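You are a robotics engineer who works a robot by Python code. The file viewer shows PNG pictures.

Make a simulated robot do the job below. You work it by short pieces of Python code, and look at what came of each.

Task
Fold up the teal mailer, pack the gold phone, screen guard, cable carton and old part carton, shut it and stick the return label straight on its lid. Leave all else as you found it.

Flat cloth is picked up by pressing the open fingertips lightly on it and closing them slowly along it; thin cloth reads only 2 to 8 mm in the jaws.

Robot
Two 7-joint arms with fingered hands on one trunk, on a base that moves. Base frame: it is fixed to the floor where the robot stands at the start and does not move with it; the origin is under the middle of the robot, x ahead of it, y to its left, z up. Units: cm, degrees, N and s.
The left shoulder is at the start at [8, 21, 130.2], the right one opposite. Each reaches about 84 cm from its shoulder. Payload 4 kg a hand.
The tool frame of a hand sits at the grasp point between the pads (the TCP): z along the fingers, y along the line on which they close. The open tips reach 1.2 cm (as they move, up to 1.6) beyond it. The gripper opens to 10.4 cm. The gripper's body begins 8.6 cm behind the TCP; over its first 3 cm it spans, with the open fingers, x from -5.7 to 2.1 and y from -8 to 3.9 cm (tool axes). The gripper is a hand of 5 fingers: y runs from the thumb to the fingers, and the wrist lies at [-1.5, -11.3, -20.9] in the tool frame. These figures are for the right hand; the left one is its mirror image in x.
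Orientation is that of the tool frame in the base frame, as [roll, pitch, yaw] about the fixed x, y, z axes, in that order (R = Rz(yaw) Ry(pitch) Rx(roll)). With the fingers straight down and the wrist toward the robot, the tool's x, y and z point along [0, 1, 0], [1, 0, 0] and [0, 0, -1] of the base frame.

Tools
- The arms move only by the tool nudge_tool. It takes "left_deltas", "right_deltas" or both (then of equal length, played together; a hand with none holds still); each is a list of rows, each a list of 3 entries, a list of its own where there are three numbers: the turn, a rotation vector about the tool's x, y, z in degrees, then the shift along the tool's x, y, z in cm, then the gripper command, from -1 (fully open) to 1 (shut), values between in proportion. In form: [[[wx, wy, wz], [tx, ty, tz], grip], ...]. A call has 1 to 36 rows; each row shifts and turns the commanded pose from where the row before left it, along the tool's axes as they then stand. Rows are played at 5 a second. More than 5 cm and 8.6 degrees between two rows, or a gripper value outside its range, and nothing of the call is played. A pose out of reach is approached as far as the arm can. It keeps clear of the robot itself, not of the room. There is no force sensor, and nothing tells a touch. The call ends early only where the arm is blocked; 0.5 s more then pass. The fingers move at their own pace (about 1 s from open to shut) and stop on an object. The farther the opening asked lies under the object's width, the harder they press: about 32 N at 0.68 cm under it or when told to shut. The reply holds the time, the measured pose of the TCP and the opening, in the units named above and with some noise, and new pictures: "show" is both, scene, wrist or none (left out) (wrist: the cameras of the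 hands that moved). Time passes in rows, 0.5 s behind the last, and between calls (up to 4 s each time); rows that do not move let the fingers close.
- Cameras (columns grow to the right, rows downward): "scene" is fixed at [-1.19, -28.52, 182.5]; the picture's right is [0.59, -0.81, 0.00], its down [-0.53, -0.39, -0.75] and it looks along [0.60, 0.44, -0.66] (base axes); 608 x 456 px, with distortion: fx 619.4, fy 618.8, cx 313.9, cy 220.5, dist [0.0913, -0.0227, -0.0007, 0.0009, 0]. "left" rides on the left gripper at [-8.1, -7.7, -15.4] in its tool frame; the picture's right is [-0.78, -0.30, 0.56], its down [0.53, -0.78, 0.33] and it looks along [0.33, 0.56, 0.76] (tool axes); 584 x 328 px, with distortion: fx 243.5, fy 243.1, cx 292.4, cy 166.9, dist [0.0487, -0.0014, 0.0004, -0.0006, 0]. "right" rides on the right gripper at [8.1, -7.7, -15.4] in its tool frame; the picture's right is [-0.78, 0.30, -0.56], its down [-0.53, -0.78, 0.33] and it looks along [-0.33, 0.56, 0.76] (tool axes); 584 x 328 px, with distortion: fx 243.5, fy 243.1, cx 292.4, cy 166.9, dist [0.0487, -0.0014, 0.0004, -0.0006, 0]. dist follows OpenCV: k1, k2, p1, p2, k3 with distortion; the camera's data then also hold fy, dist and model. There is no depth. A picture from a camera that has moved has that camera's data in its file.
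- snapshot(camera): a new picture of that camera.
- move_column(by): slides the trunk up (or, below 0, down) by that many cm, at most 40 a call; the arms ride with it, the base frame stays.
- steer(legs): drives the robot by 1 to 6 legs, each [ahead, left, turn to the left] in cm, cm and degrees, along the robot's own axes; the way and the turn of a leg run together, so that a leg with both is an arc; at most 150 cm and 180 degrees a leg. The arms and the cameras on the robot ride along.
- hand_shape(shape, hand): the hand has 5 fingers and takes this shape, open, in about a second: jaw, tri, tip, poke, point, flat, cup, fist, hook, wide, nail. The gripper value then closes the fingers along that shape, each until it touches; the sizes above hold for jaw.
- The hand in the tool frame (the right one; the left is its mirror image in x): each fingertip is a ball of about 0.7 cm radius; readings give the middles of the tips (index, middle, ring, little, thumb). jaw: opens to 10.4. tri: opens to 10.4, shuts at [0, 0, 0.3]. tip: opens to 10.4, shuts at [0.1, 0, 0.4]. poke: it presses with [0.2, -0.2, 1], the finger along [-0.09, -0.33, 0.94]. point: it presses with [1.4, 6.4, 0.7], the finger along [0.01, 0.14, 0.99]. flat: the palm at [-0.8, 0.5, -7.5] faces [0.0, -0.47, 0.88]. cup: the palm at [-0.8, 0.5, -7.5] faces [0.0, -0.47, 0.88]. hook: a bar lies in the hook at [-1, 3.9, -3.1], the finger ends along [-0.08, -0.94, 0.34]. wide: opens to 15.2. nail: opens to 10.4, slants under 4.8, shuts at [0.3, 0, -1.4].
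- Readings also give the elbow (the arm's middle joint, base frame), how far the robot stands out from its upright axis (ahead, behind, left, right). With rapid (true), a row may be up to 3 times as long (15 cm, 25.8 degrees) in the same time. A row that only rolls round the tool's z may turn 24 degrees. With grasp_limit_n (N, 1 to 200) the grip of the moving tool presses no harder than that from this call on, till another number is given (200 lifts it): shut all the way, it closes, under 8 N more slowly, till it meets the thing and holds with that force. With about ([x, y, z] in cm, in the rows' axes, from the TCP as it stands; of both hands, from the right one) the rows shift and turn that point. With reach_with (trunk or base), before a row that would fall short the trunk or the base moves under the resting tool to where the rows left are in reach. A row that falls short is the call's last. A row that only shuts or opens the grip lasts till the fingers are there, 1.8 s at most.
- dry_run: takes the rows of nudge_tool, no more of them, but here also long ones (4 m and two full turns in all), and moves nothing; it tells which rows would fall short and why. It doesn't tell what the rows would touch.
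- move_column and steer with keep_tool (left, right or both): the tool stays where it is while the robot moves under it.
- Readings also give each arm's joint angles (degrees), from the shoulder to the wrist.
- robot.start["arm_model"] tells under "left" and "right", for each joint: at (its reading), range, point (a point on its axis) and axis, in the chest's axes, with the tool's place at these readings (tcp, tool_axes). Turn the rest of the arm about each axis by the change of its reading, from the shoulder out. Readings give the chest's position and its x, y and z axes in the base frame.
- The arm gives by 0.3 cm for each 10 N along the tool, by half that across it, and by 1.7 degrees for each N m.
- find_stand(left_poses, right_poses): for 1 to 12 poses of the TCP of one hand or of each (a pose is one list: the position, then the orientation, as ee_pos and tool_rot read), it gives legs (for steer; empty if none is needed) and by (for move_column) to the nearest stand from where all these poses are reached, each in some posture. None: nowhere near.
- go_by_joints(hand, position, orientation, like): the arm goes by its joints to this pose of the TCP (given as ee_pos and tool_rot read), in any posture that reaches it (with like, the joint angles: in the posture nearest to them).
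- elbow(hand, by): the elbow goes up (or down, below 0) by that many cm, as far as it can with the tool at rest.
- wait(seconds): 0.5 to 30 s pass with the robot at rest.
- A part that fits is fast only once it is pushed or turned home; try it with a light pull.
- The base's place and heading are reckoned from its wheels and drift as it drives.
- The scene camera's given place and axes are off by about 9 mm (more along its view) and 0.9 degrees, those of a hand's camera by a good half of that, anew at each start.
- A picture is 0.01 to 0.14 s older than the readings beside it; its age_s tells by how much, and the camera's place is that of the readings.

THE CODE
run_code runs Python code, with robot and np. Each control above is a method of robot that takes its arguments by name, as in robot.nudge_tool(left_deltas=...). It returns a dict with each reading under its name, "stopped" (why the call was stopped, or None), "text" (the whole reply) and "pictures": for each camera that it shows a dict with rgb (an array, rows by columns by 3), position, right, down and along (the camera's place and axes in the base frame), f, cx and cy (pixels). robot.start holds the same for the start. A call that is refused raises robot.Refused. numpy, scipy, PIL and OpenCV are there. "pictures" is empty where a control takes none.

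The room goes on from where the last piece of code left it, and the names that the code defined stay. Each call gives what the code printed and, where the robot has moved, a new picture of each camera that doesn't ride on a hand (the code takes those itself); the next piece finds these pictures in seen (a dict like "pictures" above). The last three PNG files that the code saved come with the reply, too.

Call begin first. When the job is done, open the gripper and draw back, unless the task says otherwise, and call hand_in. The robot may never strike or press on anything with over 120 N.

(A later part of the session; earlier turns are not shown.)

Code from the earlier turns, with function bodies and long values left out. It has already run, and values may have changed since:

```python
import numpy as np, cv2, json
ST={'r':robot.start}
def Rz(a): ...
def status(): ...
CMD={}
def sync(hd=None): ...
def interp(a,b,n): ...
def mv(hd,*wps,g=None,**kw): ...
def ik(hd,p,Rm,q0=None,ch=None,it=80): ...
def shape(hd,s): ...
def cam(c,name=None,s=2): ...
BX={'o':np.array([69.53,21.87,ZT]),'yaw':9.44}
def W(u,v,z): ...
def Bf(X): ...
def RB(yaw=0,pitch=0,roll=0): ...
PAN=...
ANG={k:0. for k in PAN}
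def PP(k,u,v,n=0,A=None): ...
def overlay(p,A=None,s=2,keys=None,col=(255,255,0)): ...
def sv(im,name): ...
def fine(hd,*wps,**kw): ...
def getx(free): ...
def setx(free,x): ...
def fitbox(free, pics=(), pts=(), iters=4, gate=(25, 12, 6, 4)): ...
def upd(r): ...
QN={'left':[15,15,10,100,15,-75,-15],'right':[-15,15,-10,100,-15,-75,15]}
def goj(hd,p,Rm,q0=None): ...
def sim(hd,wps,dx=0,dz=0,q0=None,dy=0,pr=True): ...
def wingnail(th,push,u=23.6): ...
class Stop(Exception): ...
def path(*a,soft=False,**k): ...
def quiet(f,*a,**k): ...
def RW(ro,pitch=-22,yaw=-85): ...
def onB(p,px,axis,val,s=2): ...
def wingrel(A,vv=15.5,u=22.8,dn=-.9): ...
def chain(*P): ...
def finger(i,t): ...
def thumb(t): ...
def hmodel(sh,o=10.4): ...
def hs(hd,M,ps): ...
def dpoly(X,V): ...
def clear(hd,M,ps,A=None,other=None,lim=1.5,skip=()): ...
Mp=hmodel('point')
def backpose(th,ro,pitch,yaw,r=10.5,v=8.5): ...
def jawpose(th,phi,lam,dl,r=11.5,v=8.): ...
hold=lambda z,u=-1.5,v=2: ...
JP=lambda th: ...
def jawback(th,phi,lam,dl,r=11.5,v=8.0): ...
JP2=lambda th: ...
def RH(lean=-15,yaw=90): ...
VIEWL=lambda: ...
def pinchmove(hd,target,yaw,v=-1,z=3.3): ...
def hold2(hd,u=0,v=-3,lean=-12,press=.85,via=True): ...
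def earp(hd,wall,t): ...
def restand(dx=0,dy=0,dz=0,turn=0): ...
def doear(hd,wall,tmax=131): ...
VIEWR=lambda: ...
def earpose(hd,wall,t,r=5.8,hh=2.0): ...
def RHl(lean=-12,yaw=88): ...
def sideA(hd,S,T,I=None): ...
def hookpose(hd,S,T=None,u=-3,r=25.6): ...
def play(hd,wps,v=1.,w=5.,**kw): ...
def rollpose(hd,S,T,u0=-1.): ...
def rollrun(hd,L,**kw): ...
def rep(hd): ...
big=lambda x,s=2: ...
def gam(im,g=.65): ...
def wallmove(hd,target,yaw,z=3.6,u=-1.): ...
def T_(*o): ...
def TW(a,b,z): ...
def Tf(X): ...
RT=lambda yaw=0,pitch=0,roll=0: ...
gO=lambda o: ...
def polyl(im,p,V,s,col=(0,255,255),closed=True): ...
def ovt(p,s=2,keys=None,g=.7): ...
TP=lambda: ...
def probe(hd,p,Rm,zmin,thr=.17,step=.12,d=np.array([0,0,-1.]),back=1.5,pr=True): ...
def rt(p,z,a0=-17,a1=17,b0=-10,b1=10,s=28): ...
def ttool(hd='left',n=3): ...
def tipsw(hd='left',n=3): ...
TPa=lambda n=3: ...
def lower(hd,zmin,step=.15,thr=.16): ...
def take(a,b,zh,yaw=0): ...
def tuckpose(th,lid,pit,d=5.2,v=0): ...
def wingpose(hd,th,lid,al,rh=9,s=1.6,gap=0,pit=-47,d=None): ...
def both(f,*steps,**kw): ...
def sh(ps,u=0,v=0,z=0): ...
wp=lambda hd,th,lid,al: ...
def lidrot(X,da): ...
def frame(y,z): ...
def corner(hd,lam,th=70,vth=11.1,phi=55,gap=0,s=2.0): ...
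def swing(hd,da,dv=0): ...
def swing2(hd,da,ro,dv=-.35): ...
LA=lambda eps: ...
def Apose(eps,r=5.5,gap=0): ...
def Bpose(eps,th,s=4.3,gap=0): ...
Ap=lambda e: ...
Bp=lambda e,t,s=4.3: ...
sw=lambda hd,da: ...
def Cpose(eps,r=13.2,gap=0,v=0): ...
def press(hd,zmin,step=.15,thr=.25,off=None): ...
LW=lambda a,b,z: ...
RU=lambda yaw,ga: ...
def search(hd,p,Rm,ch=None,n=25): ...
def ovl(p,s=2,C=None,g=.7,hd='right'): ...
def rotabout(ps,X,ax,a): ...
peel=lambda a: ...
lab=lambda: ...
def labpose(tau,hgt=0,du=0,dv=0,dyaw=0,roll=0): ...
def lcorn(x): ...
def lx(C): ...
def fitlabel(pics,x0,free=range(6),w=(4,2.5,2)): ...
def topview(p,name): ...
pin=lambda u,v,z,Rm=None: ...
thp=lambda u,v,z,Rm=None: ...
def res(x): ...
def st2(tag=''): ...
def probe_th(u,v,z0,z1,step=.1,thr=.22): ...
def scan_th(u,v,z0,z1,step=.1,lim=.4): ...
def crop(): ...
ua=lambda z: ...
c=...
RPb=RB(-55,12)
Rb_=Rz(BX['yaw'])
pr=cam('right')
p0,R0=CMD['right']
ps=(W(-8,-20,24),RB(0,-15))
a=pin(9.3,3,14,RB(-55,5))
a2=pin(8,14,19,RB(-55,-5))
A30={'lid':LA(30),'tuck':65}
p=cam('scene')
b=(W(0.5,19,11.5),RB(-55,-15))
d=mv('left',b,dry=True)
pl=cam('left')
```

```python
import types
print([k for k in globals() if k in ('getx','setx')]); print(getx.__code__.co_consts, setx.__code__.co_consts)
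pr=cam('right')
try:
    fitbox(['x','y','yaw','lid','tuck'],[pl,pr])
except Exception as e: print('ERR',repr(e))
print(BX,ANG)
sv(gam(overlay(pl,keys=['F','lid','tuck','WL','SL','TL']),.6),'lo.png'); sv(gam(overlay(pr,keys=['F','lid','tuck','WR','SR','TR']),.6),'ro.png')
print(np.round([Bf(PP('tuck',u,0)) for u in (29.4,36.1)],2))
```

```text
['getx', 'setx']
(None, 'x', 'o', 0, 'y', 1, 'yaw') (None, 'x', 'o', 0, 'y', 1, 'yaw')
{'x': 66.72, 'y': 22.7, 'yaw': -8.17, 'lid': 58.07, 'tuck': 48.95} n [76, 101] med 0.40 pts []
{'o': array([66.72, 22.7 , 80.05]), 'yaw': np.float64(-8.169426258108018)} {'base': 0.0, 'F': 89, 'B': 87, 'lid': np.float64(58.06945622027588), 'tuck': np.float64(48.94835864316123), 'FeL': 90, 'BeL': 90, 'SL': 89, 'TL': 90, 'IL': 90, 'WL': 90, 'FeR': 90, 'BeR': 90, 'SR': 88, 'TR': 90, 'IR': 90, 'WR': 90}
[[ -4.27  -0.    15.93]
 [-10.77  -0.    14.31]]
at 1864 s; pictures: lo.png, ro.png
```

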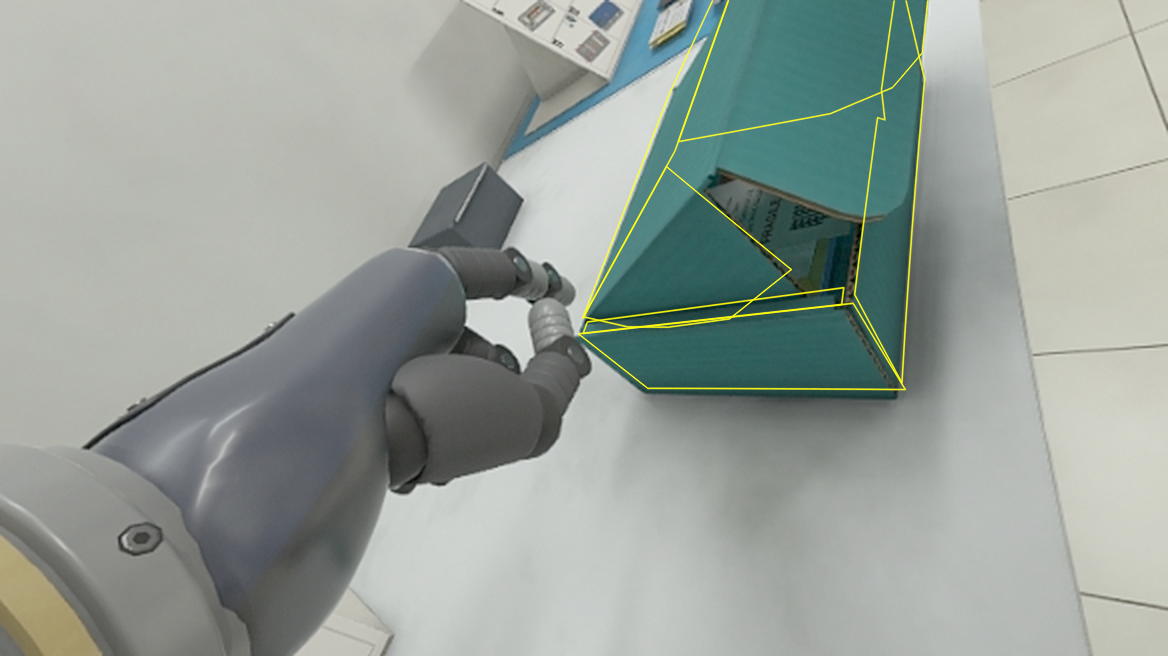

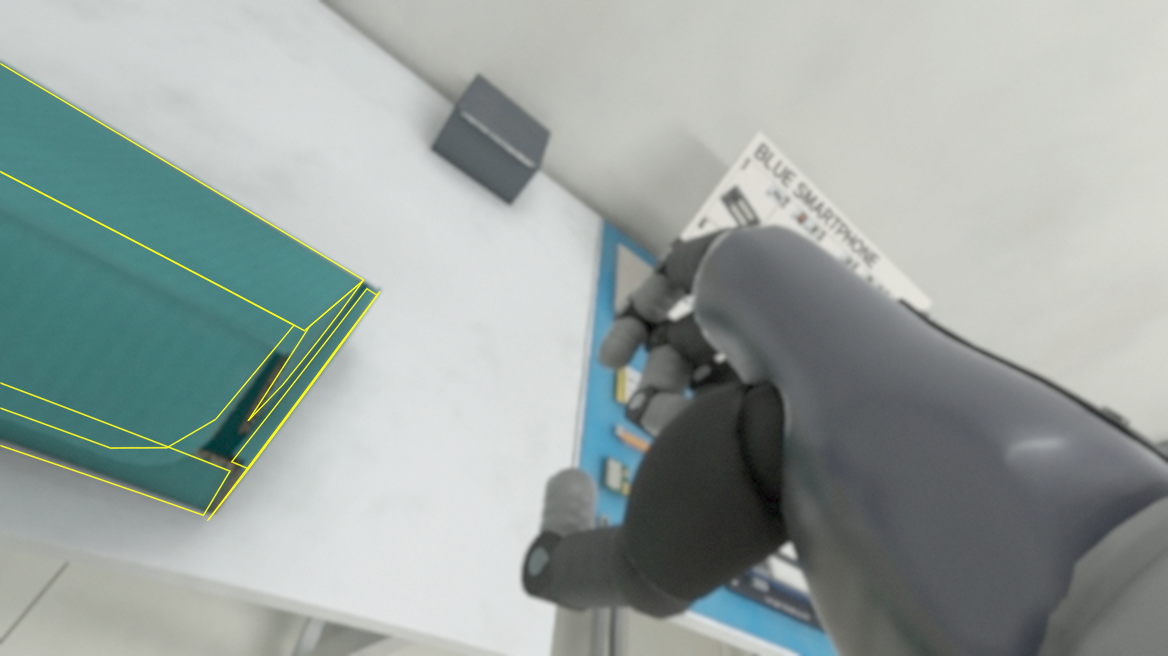

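```python
print(PAN['tuck'][3],PAN['WL'][3])
ANG.update(lid=LA(25),tuck=65)
fitbox(['lid','tuck'],pts=[(pl,'tuck',(29.4,9.95),(720,170)),(pl,'tuck',(35.5,9.35),(880,216)),(pr,'tuck',(29.4,-9.95),(280,352)),(pr,'tuck',(36.1,-8.1),(150,466))])
sv(gam(overlay(pl,keys=['F','lid','tuck','WL','SL','TL']),.6),'lo.png'); sv(gam(overlay(pr,keys=['F','lid','tuck','WR','SR','TR']),.6),'ro.png')
print(np.round([Bf(PP('tuck',u,0)) for u in (29.4,36.1)],2))
```

```text
[(29.4, 9.95), (34.05, 9.95), (35.5, 9.35), (36.1, 8.1), (36.1, -8.1), (35.5, -9.35), (34.05, -9.95), (29.4, -9.95)] [(15, 10.4), (16.04, 13.02), (17.9, 14.89), (21.14, 16.96), (26.29, 16.94), (28.61, 10.4)]
{'lid': 64.52, 'tuck': 82.41} n [] med 2.33 pts [[-0.0, -8.0], [-0.0, 0.0], [-7.0, 3.0], [-15.0, -5.0]]
[[-5.14  0.   14.53]
 [-9.08 -0.    9.11]]
at 1864 s; pictures: lo.png, ro.png
```

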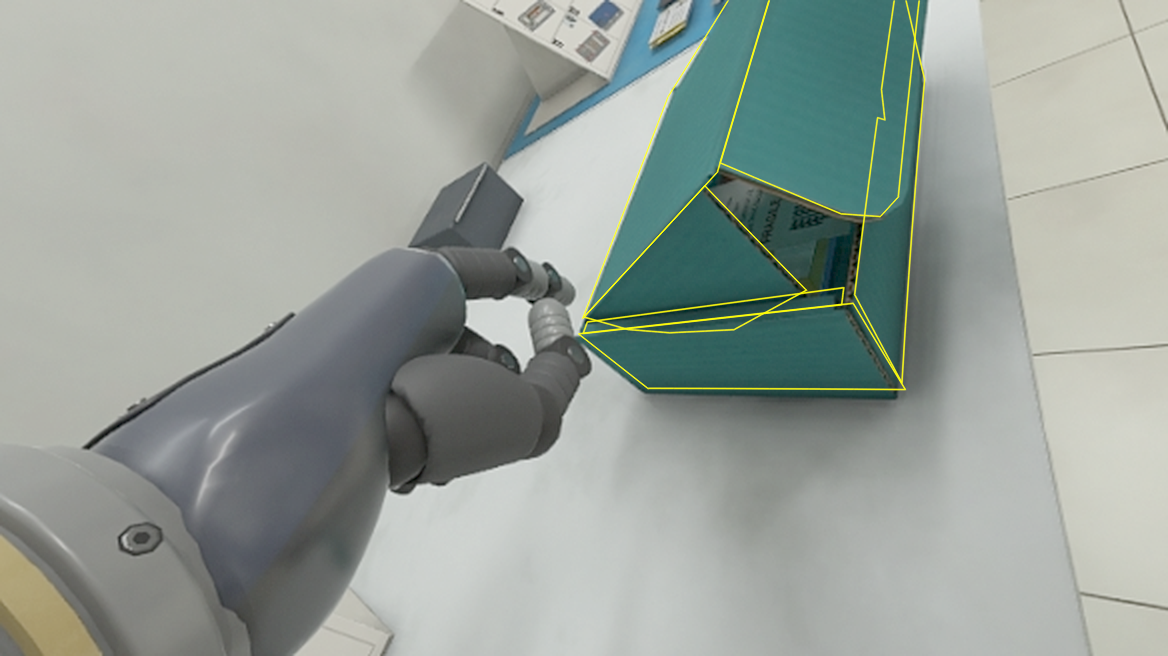

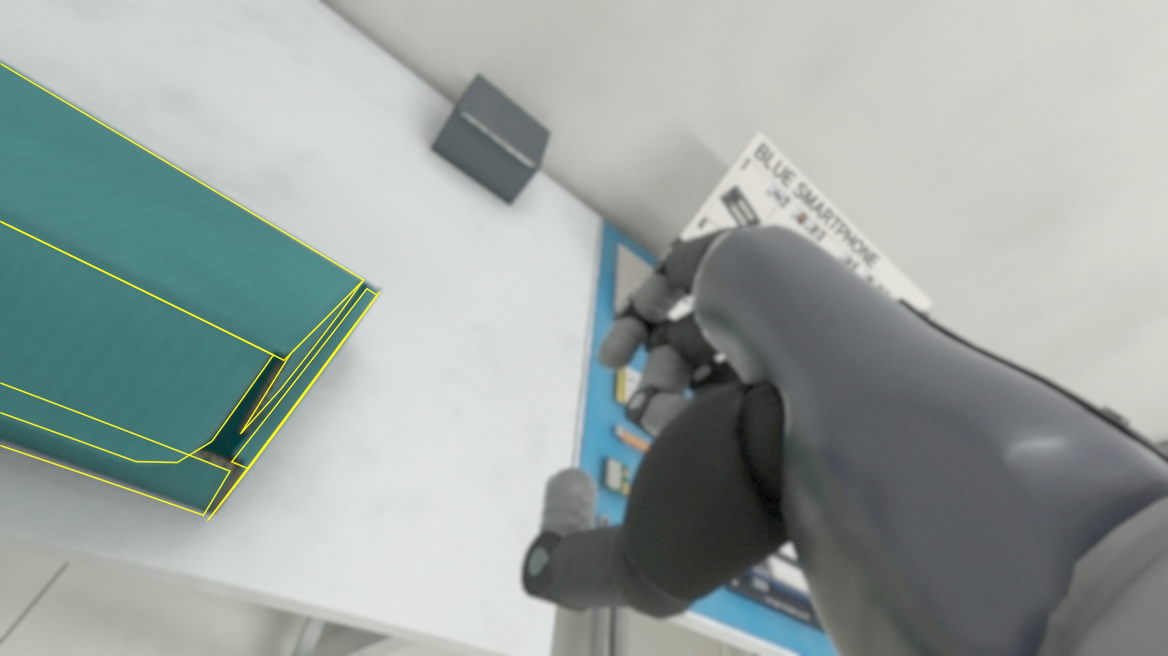

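```python
Mt10=hmodel('tip',10.4); TO=np.array([0,-5.95,.25])
Aof=lambda e,th=82:{**ANG,'lid':LA(e),'tuck':th}
def onTuck(e,s): return Bf(PP('tuck',29.4+s,0,.9,Aof(e)))
def onLid(e,r): return Bf(PP('lid',14.75+r,0,.9,Aof(e)))
WP=[((-12,0,7.9),-65),((-8.6,0,7.9),-65),((-7.9,0,8.8),-65)]+[(onTuck(e,s),p) for e,s,p in [(33,5.4,-65),(40,4.8,-65),(50,4.3,-65),(60,4,-65),(70,3.5,-65)]]+[(onLid(e,r),p) for e,r,p in [(80,12.8,-62),(90,12.5,-58),(105,12.3,-52),(120,12.2,-45),(130,12.2,-40),(140,12.2,-35)]]
ps=[thp(*X,RB(0,p)) for X,p in WP]; e0=28
for (X,p),P in zip(WP,ps):
    while e0<170:
        c=clear('right',Mt10,P,A=Aof(e0),lim=1.0)
        if all(c.get(k,(1,))[0]>=-0.05 for k in ('tuck','lid')): break
        e0+=2
    print(np.round(X,1),p,'lid',e0,c)
pre=thp(-15,0,12,RB(0,-60))
print(mv('right',(W(-14,-12,24),RB(0,-40)),pre,*ps,dry=True))
```

```text
[-12.    0.    7.9] -65 lid 28 {}
[-8.6  0.   7.9] -65 lid 30 {'F': (0.6, (0, -6, 0)), 'tuck': (0.4, (0, -6, -1))}
[-7.9  0.   8.8] -65 lid 32 {'F': (0.8, (0, -6, 0)), 'tuck': (-0.0, (0, -6, -1))}
[-7.4  0.  10.9] -65 lid 40 {'tuck': (0.2, (0, -6, -1))}
[-6.5 -0.  13.1] -65 lid 48 {'tuck': (0.2, (0, -6, -2))}
[-4.8  0.  15.7] -65 lid 58 {'tuck': (0.0, (0, -6, -2))}
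[-3.  -0.  17.9] -65 lid 68 {'tuck': (0.1, (0, -6, -2))}
[-0.5 -0.  19.7] -65 lid 78 {'tuck': (0.0, (0, -6, -2))}
[ 4.6 -0.  20. ] -62 lid 94 {'tuck': (0.4, (0, -5, -4))}
[ 6.8 -0.  20. ] -58 lid 100 {'tuck': (-0.0, (0, -5, -5))}
[10.1  0.  19.7] -52 lid 112 {'tuck': (-0.0, (0, -4, -6))}
[13.1  0.  18.6] -45 lid 126 {'tuck': (0.4, (0, -4, -6))}
[14.9  0.  17.5] -40 lid 134 {'lid': (0.8, (0, -6, 0)), 'tuck': (0.3, (0, -4, -6))}
[16.5  0.  16.1] -35 lid 142 {'lid': (0.4, (0, -6, 0)), 'tuck': (0.3, (0, -4, -7))}
right hand would fall short: row 3, 4, 5, 6, 7, 8, 9, 10, 11 (row 3: the arm would meet the robot's body; short by 1.1 cm and 3.0 degrees; another posture of the arm reaches the last pose; with reach_with the robot looks for a place from which the rows are in reach)
right fingertips at the last pose, as now bent (base frame): [[89.1, 19.8, 102.5], [84.6, 19.4, 103.4], [83.6, 17.9, 103.9], [83.0, 16.8, 104.3], [84.6, 20.5, 99.4]]
at 1864 s; pictures: scene
```

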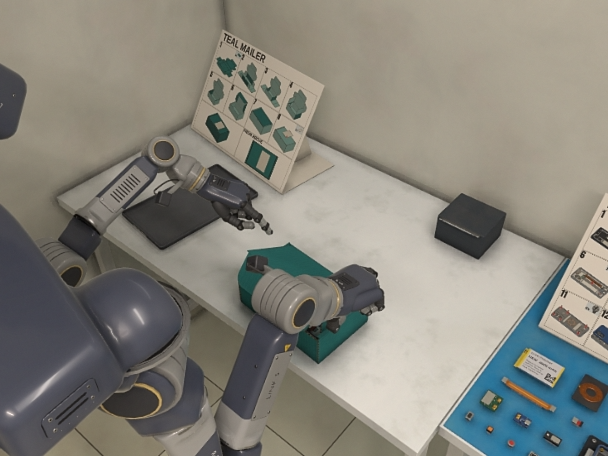

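```python
def mkpath(yaw,dp,v):
    ps=[thp(X[0],v,X[2],RB(yaw*min(1,max(0.2,(6-X[0])/12)),min(p+dp,-35) if p<-50 else p)) for X,p in WP]
    return [(W(-12,-16,24),RB(yaw/2,-30)),thp(-13,v-1,13,RB(yaw,-60+dp))]+ps
for a in [(20,10,-2),(30,10,-3),(30,20,-3),(40,10,-4),(20,20,-2)]:
    P=mkpath(*a); d=mv('right',*P,dry=True); print(a,d[:170].split('\n')[0],[clear('right',Mt10,x,lim=.8) for x in P[1:4]])
```

```text
(20, 10, -2) every row is in reach [{}, {}, {'F': (0.3, (0, -6, 0)), 'tuck': (-0.2, (0, -6, -1))}]
(30, 10, -3) every row is in reach [{}, {}, {'F': (0.3, (0, -6, 0)), 'tuck': (-0.3, (0, -6, -1))}]
(30, 20, -3) every row is in reach [{}, {}, {'F': (0.3, (0, -6, 0)), 'lid': (0.2, (-1, 1, -3)), 'tuck': (-0.5, (0, -6, -1))}]
(40, 10, -4) every row is in reach [{}, {}, {'F': (0.3, (0, -6, 0)), 'tuck': (-0.3, (0, -6, -1))}]
(20, 20, -2) every row is in reach [{}, {}, {'F': (0.3, (0, -6, 0)), 'lid': (0.2, (-1, 1, -3)), 'tuck': (-0.4, (0, -6, -1))}]
at 1864 s; pictures: scene
```

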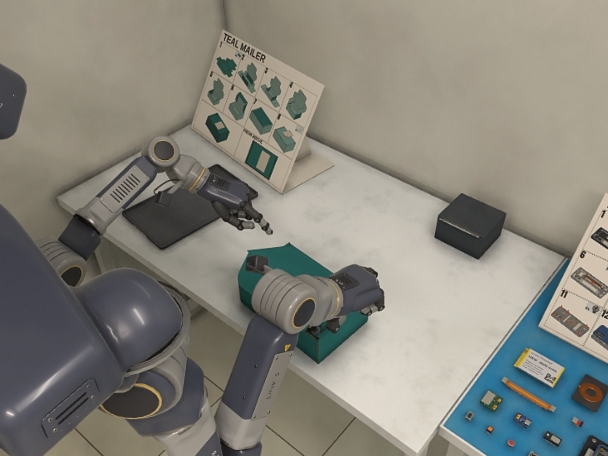

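```python
b=(W(1,29,17),RB(-60,-25)); d=mv('left',b,dry=True); print(d[:80])
if d.startswith('every'): quiet(mv,'left',b,v=2.5)
shape('right','tip'); print(np.round(ttool('right')[4],2))
P=mkpath(20,6,-1); d=mv('right',*P,dry=True); print(d[:150])
if not d.startswith('every'): P=mkpath(20,10,-2); d=mv('right',*P,dry=True); print(d[:150])
assert d.startswith('every')
quiet(mv,'right',P[0],P[1],v=2.5,w=6); quiet(fine,'right',P[2],v=1.2); quiet(mv,'right',P[3],v=.6); st2()
pl0=cam('left')
quiet(mv,'right',*P[4:8],v=.5,w=3); st2()
pl=cam('left'); sv(np.hstack([gam(big(pl0),.6)[:,584:],gam(big(pl),.6)[:,584:]]),'l.png')
pr=cam('right'); sv(gam(big(pr),.6),'r.png')
```

```text
every row is in reach
left fingertips at the last pose, as now bent (base frame)
[ 0.01 -6.06  0.28]
every row is in reach
right fingertips at the last pose, as now bent (base frame): [[92.5, 18.9, 102.9], [84.5, 18.6, 103.4], [83.7, 17.0, 103.9], [83
 [-8.72 -1.2   7.74] [ 2.3  23.02 19.78] 10.36 [-0.04 -5.95  0.2 ] [-1.42  6.38 -0.01]
 [-4.76 -1.   15.98] [ 2.29 23.04 19.78] 9.51 [ 0.08 -5.45  0.22] [-1.42  6.38 -0.01]
at 1889 s; pictures: scene, l.png, r.png
```

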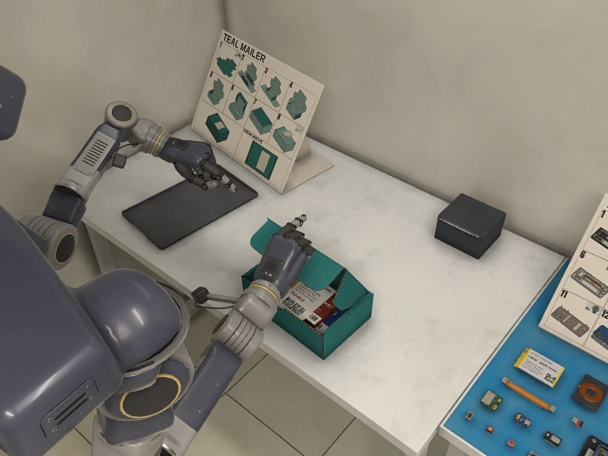

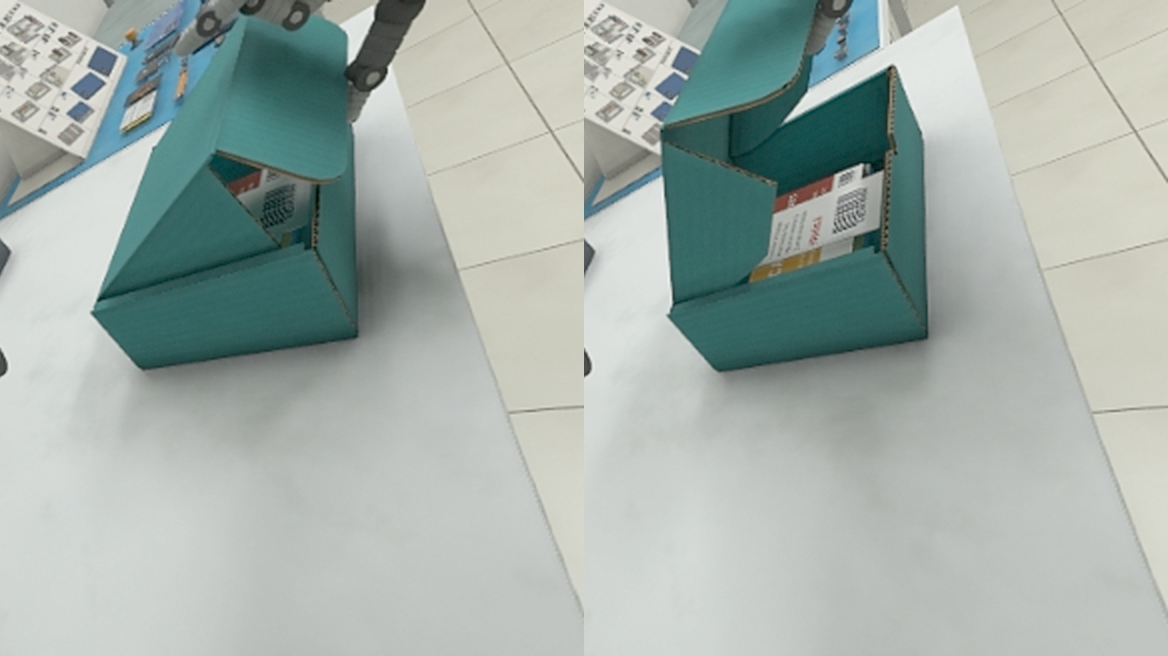

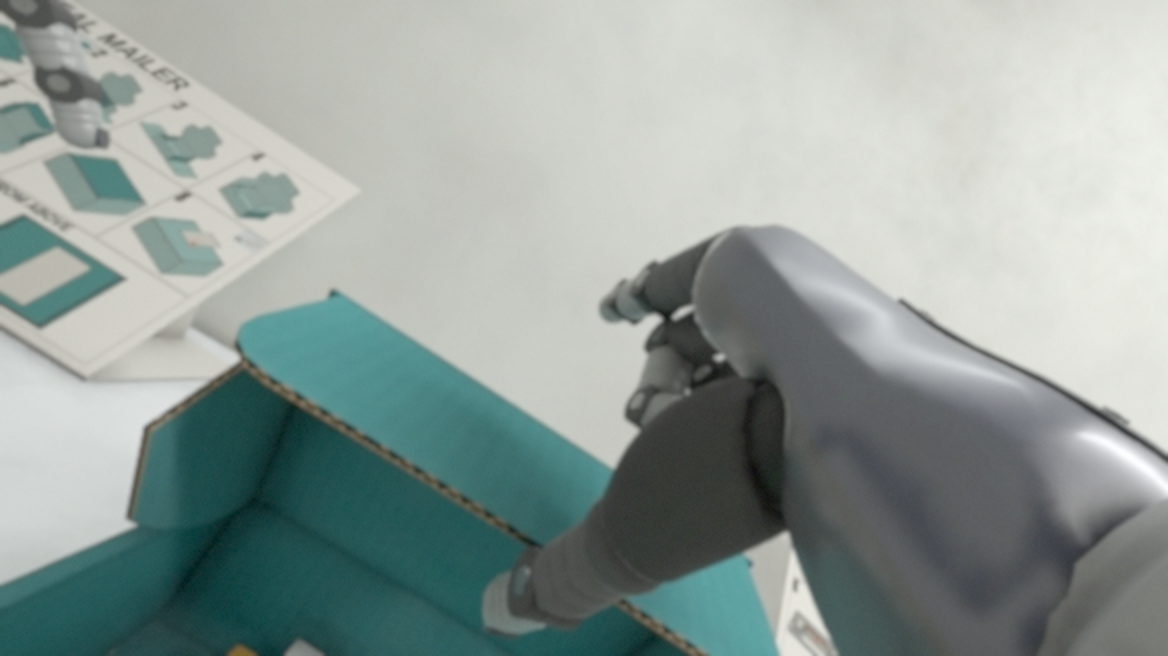

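```python
ims=[]
for i in (8,9,10,11,12):
    quiet(mv,'right',P[i],v=.6,w=3); st2(i)
    if i in (10,12): ims.append(gam(big(cam('left')),.6)[:,584:])
sv(np.hstack(ims),'l.png')
pr=cam('right'); sv(gam(big(pr),.6),'r.png')
```

```text
8 [-3.   -1.07 18.01] [ 2.38 23.11 19.71] 10.25 [ 0.   -5.98  0.07] [-1.42  6.38 -0.01]
9 [-0.82 -1.07 19.77] [ 2.38 23.13 19.7 ] 9.7 [ 0.   -5.77  0.14] [-1.42  6.38 -0.01]
Traceback (most recent call last):
  File "code221", line 3, in <module>
    quiet(mv,'right',P[i],v=.6,w=3); st2(i)
    ~~~~~^^^^^^^^^^^^^^^^^^^^^^^^^^
  File "code37", line 9, in quiet
    with contextlib.redirect_stdout(io.StringIO()) as b: return f(*a,**k)
                                                                ~^^^^^^^^
  File "code5", line 40, in mv
    return path(L=list(wps),gl=g,**kw) if hd=='left' else path(R=list(wps),gr=g,**kw)
                                                          ~~~~^^^^^^^^^^^^^^^^^^^^^^^
  File "code37", line 6, in path
    if isinstance(r,dict) and r.get('stopped') and not soft: raise Stop(r['stopped'])
                                                             ^^^^^^^^^^^^^^^^^^^^^^^^
Stop: [('right hand out of reach, approached as far as the arm can', 'row 9 (row 9: joint 1 at its end (1 is at the shoulder); short by 0.4 cm and 0.0 degrees)')]
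at 1902 s; pictures: scene
```

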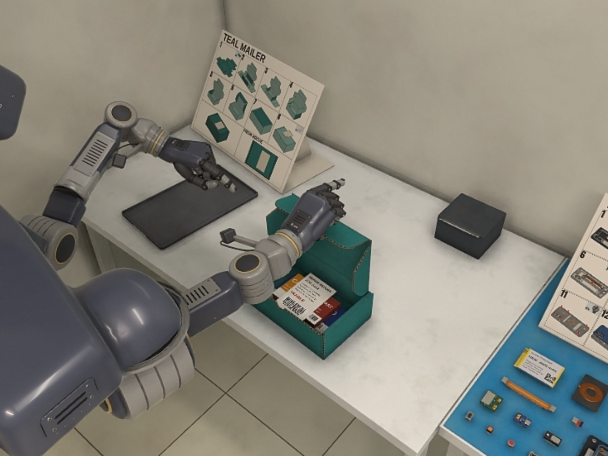

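```python
status(); st2()
print(mv('right',*P[10:],dry=True))
r=upd(robot.elbow(hand='right',by=6)); print(r.get('stopped')); upd(robot.wait(seconds=.5)); sync('right'); status()
print(mv('right',*P[10:],dry=True))
sv(gam(big(cam('left')),.6),'l.png')
pr=cam('right'); sv(gam(big(pr),.6),'r.png')
```

```text
left [71.54, 51.16, 96.97] [154.4, -0.7, 22.1] point open 0.01 q [23.0, 45.4, -7.9, 60.2, 68.1, -91.1, -75.4] elb [35.45, 61.53, 102.19]
right [73.28, 20.91, 105.17] [123.2, -0.1, 87.1] tip open 9.49 q [101.6, -42.7, -88.7, 100.8, 41.1, -16.4, -82.2] elb [20.04, 31.52, 102.7]
base [9.64, 32.07, 0.5] chest [12.29, 32.49, 124.73] t 1901.9
 [ 3.9  -1.11 20.36] [ 2.37 23.16 19.67] 9.49 [-0.08 -5.96  0.08] [-1.42  6.38 -0.01]
right hand would fall short: row 1, 2, 3, 4, 5, 6, 7, 8 (row 1: joint 1 at its end (1 is at the shoulder); short by 0.9 cm and 1.0 degrees; another posture of the arm reaches the last pose; with reach_with the robot looks for a place from which the rows are in reach)
right fingertips at the last pose, as now bent (base frame): [[92.6, 18.6, 102.8], [84.6, 18.4, 103.3], [83.8, 16.8, 103.8], [83.2, 15.7, 104.2], [82.8, 19.4, 96.2]]
STOPPED: [('right hand out of reach, approached as far as the arm can', 'row 1')]
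[('right hand out of reach, approached as far as the arm can', 'row 1')]
left [71.54, 51.14, 97.0] [154.4, -0.7, 22.1] point open 0.01 q [23.0, 45.5, -7.9, 60.2, 68.1, -91.1, -75.4] elb [35.79, 61.76, 102.28]
right [73.46, 21.01, 105.08] [123.0, 0.0, 86.9] tip open 9.7 q [101.8, -46.5, -85.7, 100.7, 46.7, -18.9, -91.4] elb [20.23, 33.03, 104.06]
base [9.64, 32.07, 0.5] chest [12.29, 32.46, 124.75] t 1908.5
right hand would fall short: row 1, 2, 3, 4, 5, 6, 7, 8 (row 1: joint 1 at its end (1 is at the shoulder); short by 0.8 cm and 1.0 degrees; another posture of the arm reaches the last pose; with reach_with the robot looks for a place from which the rows are in reach)
right fingertips at the last pose, as now bent (base frame): [[92.4, 18.6, 102.8], [84.4, 18.3, 103.4], [83.6, 16.8, 103.8], [83.1, 15.6, 104.3], [82.7, 19.3, 96.3]]
at 1909 s; pictures: scene, l.png, r.png
```

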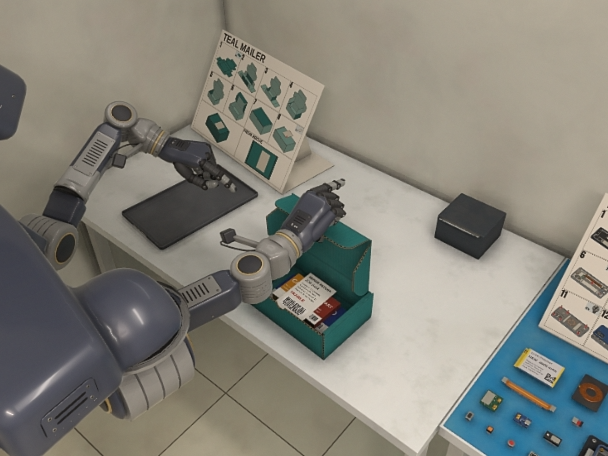

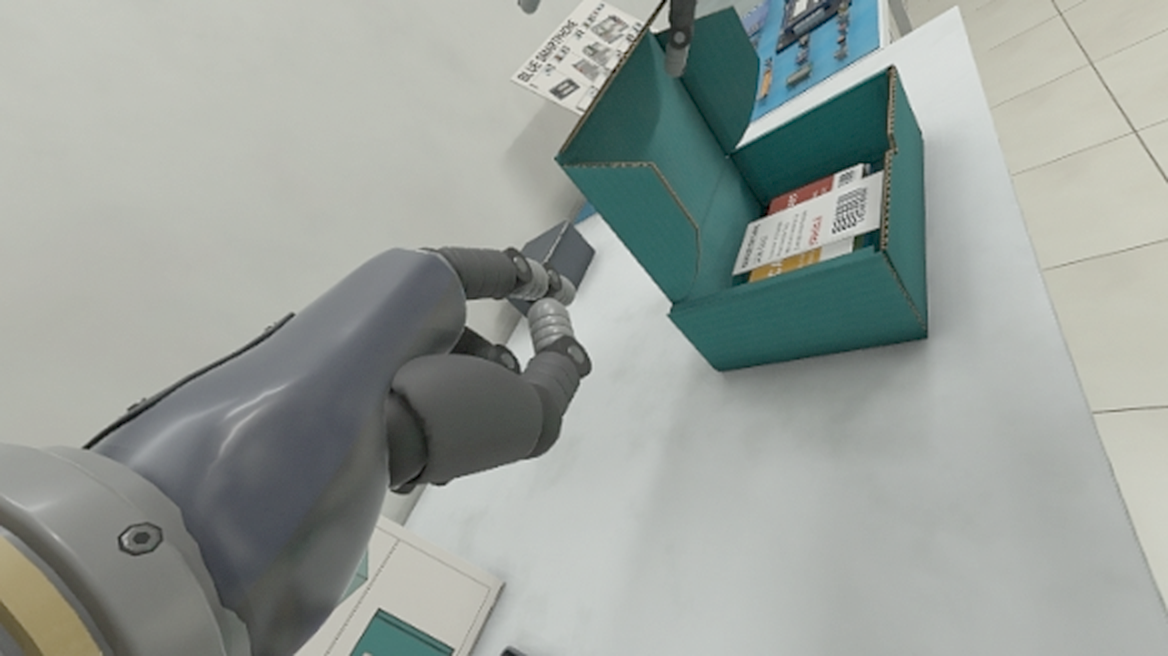

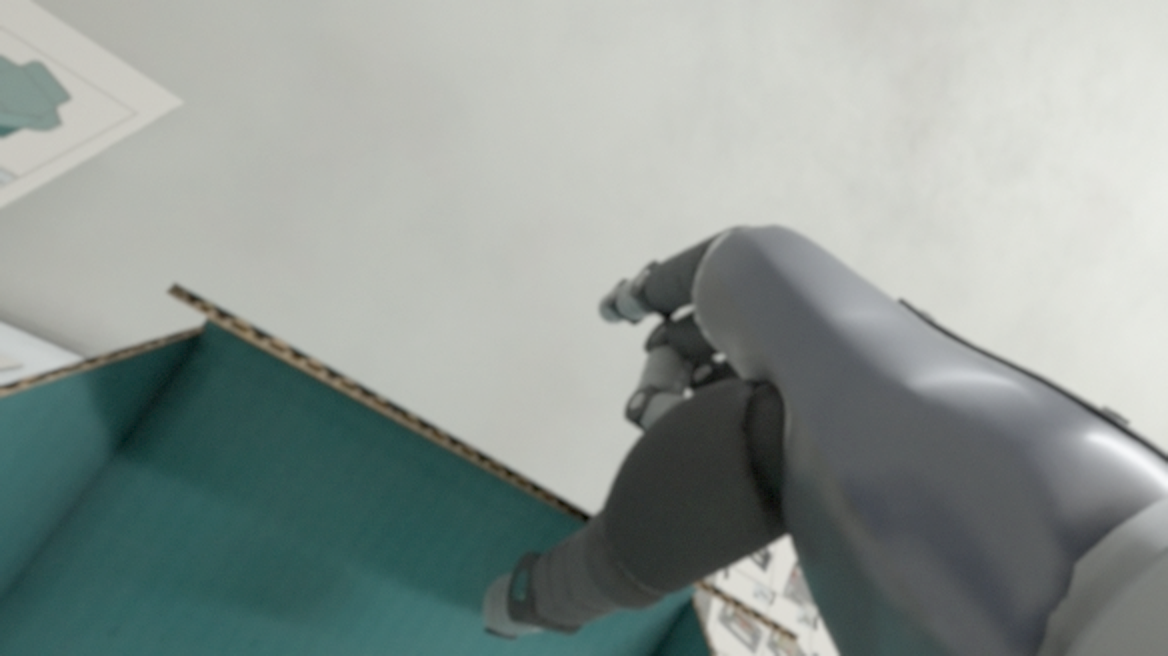

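```python
r=upd(robot.elbow(hand='right',by=-12)); print(r.get('stopped')); upd(robot.wait(seconds=.5)); sync('right'); status()
print(mv('right',*P[10:],dry=True))
```

```text
STOPPED: [('right hand out of reach, approached as far as the arm can', 'row 1')]
[('right hand out of reach, approached as far as the arm can', 'row 1')]
left [71.49, 51.1, 96.98] [154.4, -0.7, 22.1] point open 0.01 q [23.0, 45.4, -7.9, 60.2, 68.1, -91.1, -75.5] elb [35.74, 61.82, 102.19]
right [73.48, 21.0, 105.08] [123.1, 0.0, 86.9] tip open 9.7 q [101.6, -42.6, -88.7, 100.6, 41.5, -16.2, -82.6] elb [19.88, 31.47, 102.36]
base [9.64, 32.07, 0.5] chest [12.41, 32.33, 124.75] t 1913.0
right hand would fall short: row 1, 2, 3, 4, 5, 6, 7, 8 (row 1: joint 1 at its end (1 is at the shoulder); short by 0.8 cm and 1.0 degrees; another posture of the arm reaches the last pose; with reach_with the robot looks for a place from which the rows are in reach)
right fingertips at the last pose, as now bent (base frame): [[92.4, 18.6, 102.8], [84.4, 18.3, 103.4], [83.6, 16.8, 103.9], [83.1, 15.6, 104.3], [82.7, 19.4, 96.3]]
at 1913 s; pictures: scene
```

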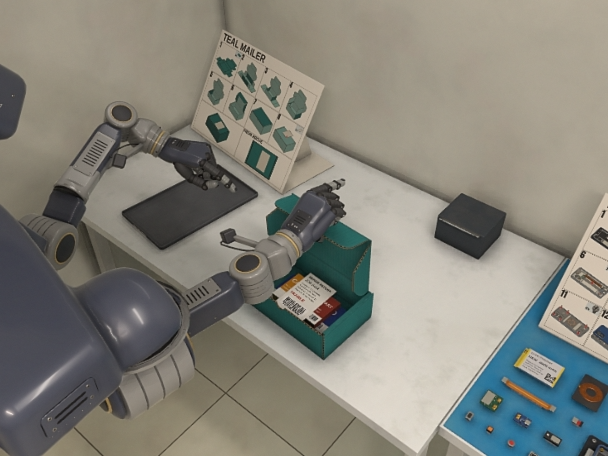

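```python
print([k for k in ST['r'].keys()]); print(ST['r'].get('stands out'))
for v,yaw,dz,pit in [(-5,5,0,-50),(-5,20,0,-50),(-3,20,-1,-45),(-6,30,-1,-45),(-4,0,-2,-40),(-1,25,-1,-50),(-5,-15,-1,-50)]:
    Q=[thp(4,v,20.2+dz,RB(yaw,pit))]+[thp(X[0],v,X[2],RB(yaw,max(p,pit))) for X,p in WP[9:]]
    print((v,yaw,dz,pit),mv('right',*Q,dry=True)[:150].split('\n')[0])
```

```text
['stopped', 'text', 'clock', 'left_ee_pos', 'left_tool_rot', 'left_opening', 'left_shape', 'left_fingertips', 'left_joint angles', 'left_elbow', 'right_ee_pos', 'right_tool_rot', 'right_opening', 'right_shape', 'right_fingertips', 'right_joint angles', 'right_elbow', 'trunk travel left (down, up)', 'robot x, y, heading', 'stands out', 'chest position', 'chest axes', 'pictures']
[67.9, 26.9, 42.3, 29.3]
(-5, 5, 0, -50) right hand would fall short: row 1, 2, 3, 4, 5, 6, 7, 8, 9 (row 1: joint 1 at its end (1 is at the shoulder); short by 1.8 cm and 3.0 degrees; another
(-5, 20, 0, -50) right hand would fall short: row 1, 2, 3, 4, 5, 6, 7, 8, 9, 10 (row 1: joint 1 at its end (1 is at the shoulder); short by 1.0 cm and 5.0 degrees; ano
(-3, 20, -1, -45) right hand would fall short: row 1, 2, 3, 4, 5, 6, 7, 8, 9, 10 (row 1: joint 1 at its end (1 is at the shoulder); short by 0.6 cm and 6.0 degrees; ano
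(-6, 30, -1, -45) right hand would fall short: row 1, 2, 3, 4, 5, 6, 7, 8, 9, 10, 11 (row 1: joint 1 at its end (1 is at the shoulder); short by 0.9 cm and 7.0 degrees;
(-4, 0, -2, -40) right hand would fall short: row 1, 2, 3, 4, 5, 6, 7, 8, 9, 10, 11 (row 1: joint 1 at its end (1 is at the shoulder); short by 1.3 cm and 5.0 degrees;
(-1, 25, -1, -50) right hand would fall short: row 1, 2, 3, 4, 5, 6, 7, 8, 9, 10, 11 (row 1: joint 1 at its end (1 is at the shoulder); short by 0.4 cm and 5.0 degrees;
(-5, -15, -1, -50) right hand would fall short: row 4, 5, 6, 7, 8, 9, 10, 11 (row 4: joint 1 at its end (1 is at the shoulder); short by 1.4 cm and 5.0 degrees; another
at 1914 s; pictures: scene
```

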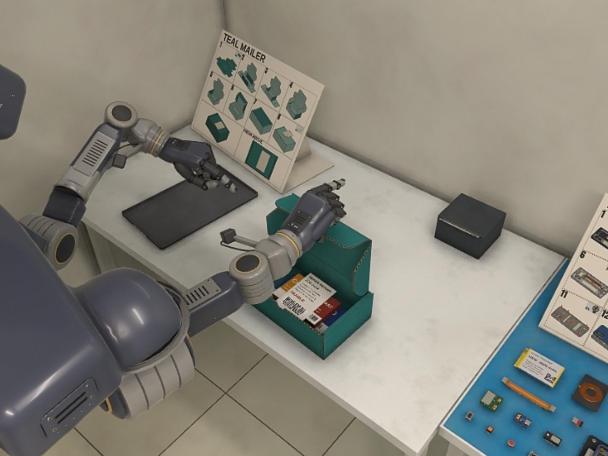

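```python
Q=[P[9],P[8],thp(-6,-1.5,16,RB(18,-59)),thp(-10,-3,15.5,RB(20,-55))]
d=mv('right',*Q,dry=True); print(d[:250])
if d.startswith('every'):
    for q in Q: quiet(mv,'right',q,v=.6,w=3); st2()
status()
sv(gam(big(cam('left')),.6),'l.png')
```

```text
right hand would fall short: row 7, 8 (row 7: the arm would meet the robot's body; short by 1.5 cm and 2.0 degrees; another posture of the arm reaches the last pose; with reach_with the robot looks for a place from which the rows are in reach)
right 
left [71.49, 51.1, 96.98] [154.4, -0.7, 22.1] point open 0.01 q [23.0, 45.4, -7.9, 60.2, 68.1, -91.1, -75.5] elb [35.74, 61.82, 102.19]
right [73.48, 21.0, 105.08] [123.1, 0.0, 86.9] tip open 9.7 q [101.6, -42.6, -88.7, 100.6, 41.5, -16.2, -82.6] elb [19.88, 31.47, 102.36]
base [9.64, 32.07, 0.5] chest [12.41, 32.33, 124.75] t 1913.0
at 1914 s; pictures: scene, l.png
```

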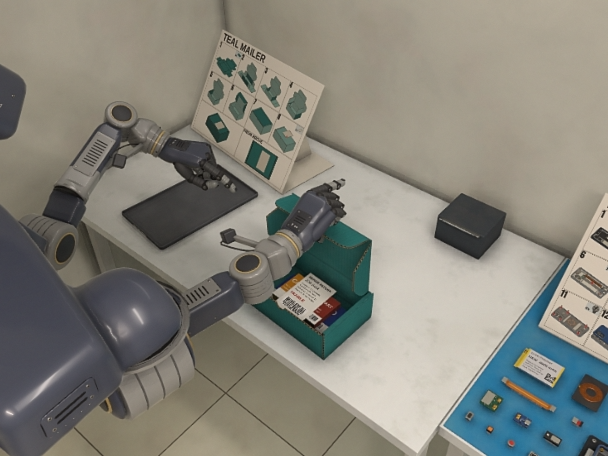

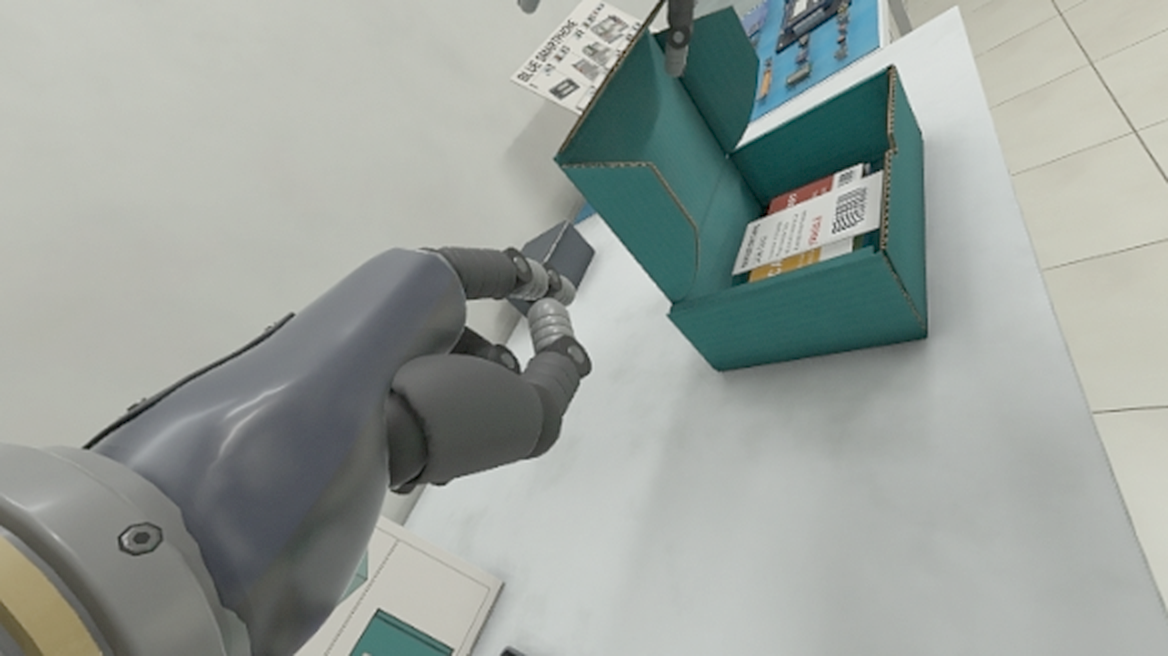

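```python
Q=[P[9],P[8]]
d=mv('right',*Q,dry=True); print(d[:250])
if d.startswith('every'):
    for q in Q: quiet(mv,'right',q,v=.6,w=3); st2(); print(ST['r']['right_joint angles'],ST['r']['right_elbow'])
sv(gam(big(cam('left')),.6),'l.png'); sv(gam(big(cam('right')),.6),'r.png')
for q in [thp(-8,-3,19,RB(10,-50)),thp(-8,-6,19,RB(10,-45)),thp(-9,-6,19,RB(0,-35))]: print(mv('right',q,dry=True)[:150])
```

```text
every row is in reach
right fingertips at the last pose, as now bent (base frame): [[69.5, 22.8, 108.0], [62.2, 21.0, 105.3], [61.6, 19.3, 105.4], [61.2, 18.1, 105.7], [63.3, 22.1, 98.0]]
 [-0.78 -1.17 19.89] [ 2.31 23.04 19.69] 10.31 [ 0.   -5.94  0.12] [-1.42  6.38 -0.01]
[87.2, -33.5, -79.7, 108.7, 48.0, -18.4, -78.7] [14.85, 28.15, 99.59]
 [-3.27 -1.11 17.97] [ 2.34 23.06 19.66] 10.31 [ 0.   -5.94  0.12] [-1.42  6.38 -0.01]
[73.9, -27.0, -69.2, 110.4, 58.2, -17.5, -81.3] [11.95, 24.66, 98.46]
every row is in reach
right fingertips at the last pose, as now bent (base frame): [[65.8, 21.1, 108.1], [58.0, 19.9, 106.6], [57.3, 18.3, 106.8], [56
every row is in reach
right fingertips at the last pose, as now bent (base frame): [[66.1, 18.1, 107.4], [58.2, 17.0, 106.5], [57.5, 15.3, 106.9], [57
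every row is in reach
right fingertips at the last pose, as now bent (base frame): [[66.3, 16.6, 105.8], [58.4, 16.9, 106.4], [57.4, 15.4, 106.8], [56
at 1924 s; pictures: scene, l.png, r.png
```

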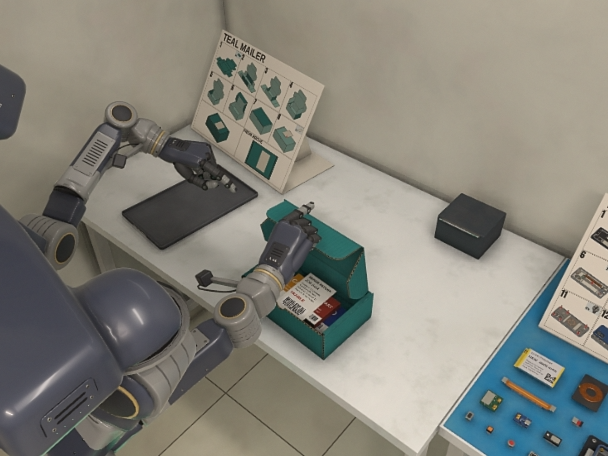

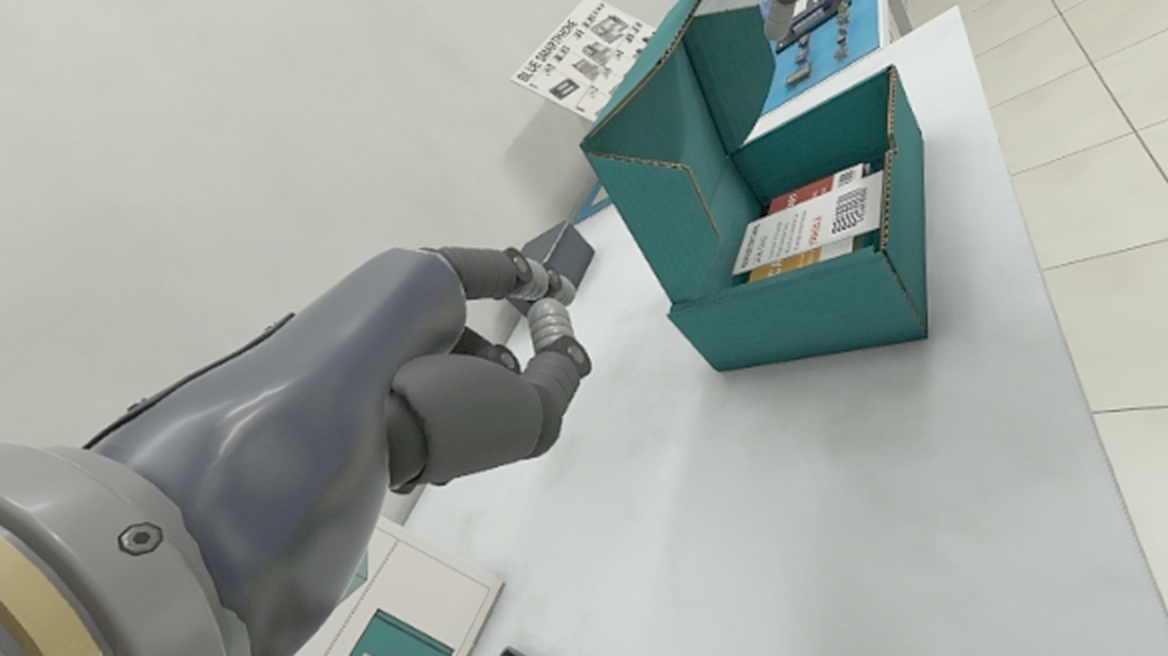

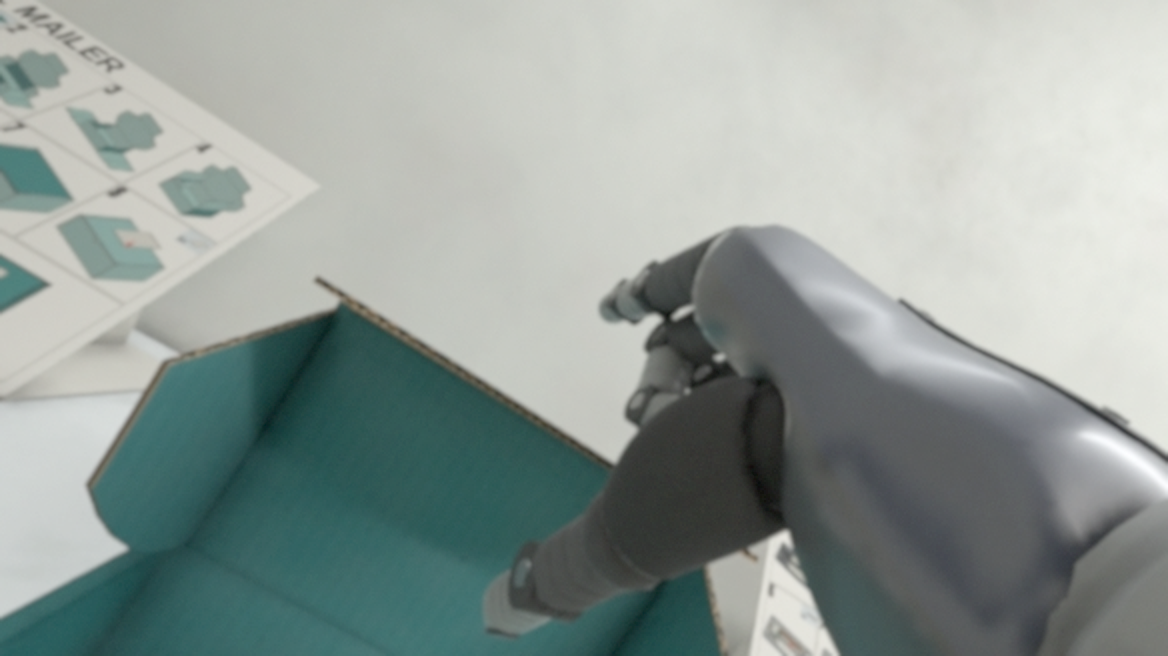

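```python
Q=[thp(-9,-6,19,RB(0,-35)),(W(-8,-22,25),RB(10,-20))]
d=mv('right',*Q,dry=True); print(d[:250])
if d.startswith('every'):
    mv('right',*Q,v=2,w=5); print(ST['r']['right_joint angles'],ST['r']['right_elbow'])
print(ik('right',*Q[-1],QN['right']))
pl=cam('left'); pr=cam('right')
ANG.update(lid=LA(82),tuck=80,WL=86,WR=86); BX['o'][0]+=.6
fitbox(['x','y','yaw','lid','tuck','WL','WR'],[pl,pr])
sv(gam(overlay(pl,keys=['F','lid','tuck','WL','WR','SL','TL','TR']),.6),'lo.png'); sv(gam(overlay(pr,keys=['F','lid','tuck','WL','WR','SR','TR','TL']),.6),'ro.png')
```

```text
every row is in reach
right fingertips at the last pose, as now bent (base frame): [[61.0, 2.2, 106.8], [53.5, 1.1, 109.4], [53.0, -0.6, 110.0], [52.8, -1.8, 110.5], [50.0, 1.9, 102.9]]
right at [ 55.52   2.19 105.04] err [-0.16  0.13 -0.01] ang 0.3 open 10.31
[76.7, 21.3, -48.2, 131.6, 35.0, -85.5, -5.8] [18.76, 1.48, 96.1]
(array([ 18.45,  17.43,  16.7 , 127.58,  26.76, -94.07, -23.15]), np.float64(0.017021203503762617), array([25.73, 10.49, 95.41]))
{'x': 67.99, 'y': 22.56, 'yaw': -7.43, 'lid': 14.5, 'tuck': 79.87, 'WL': 78.16, 'WR': 86.79} n [59, 90] med 0.25 pts []
at 1930 s; pictures: scene, lo.png, ro.png
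```

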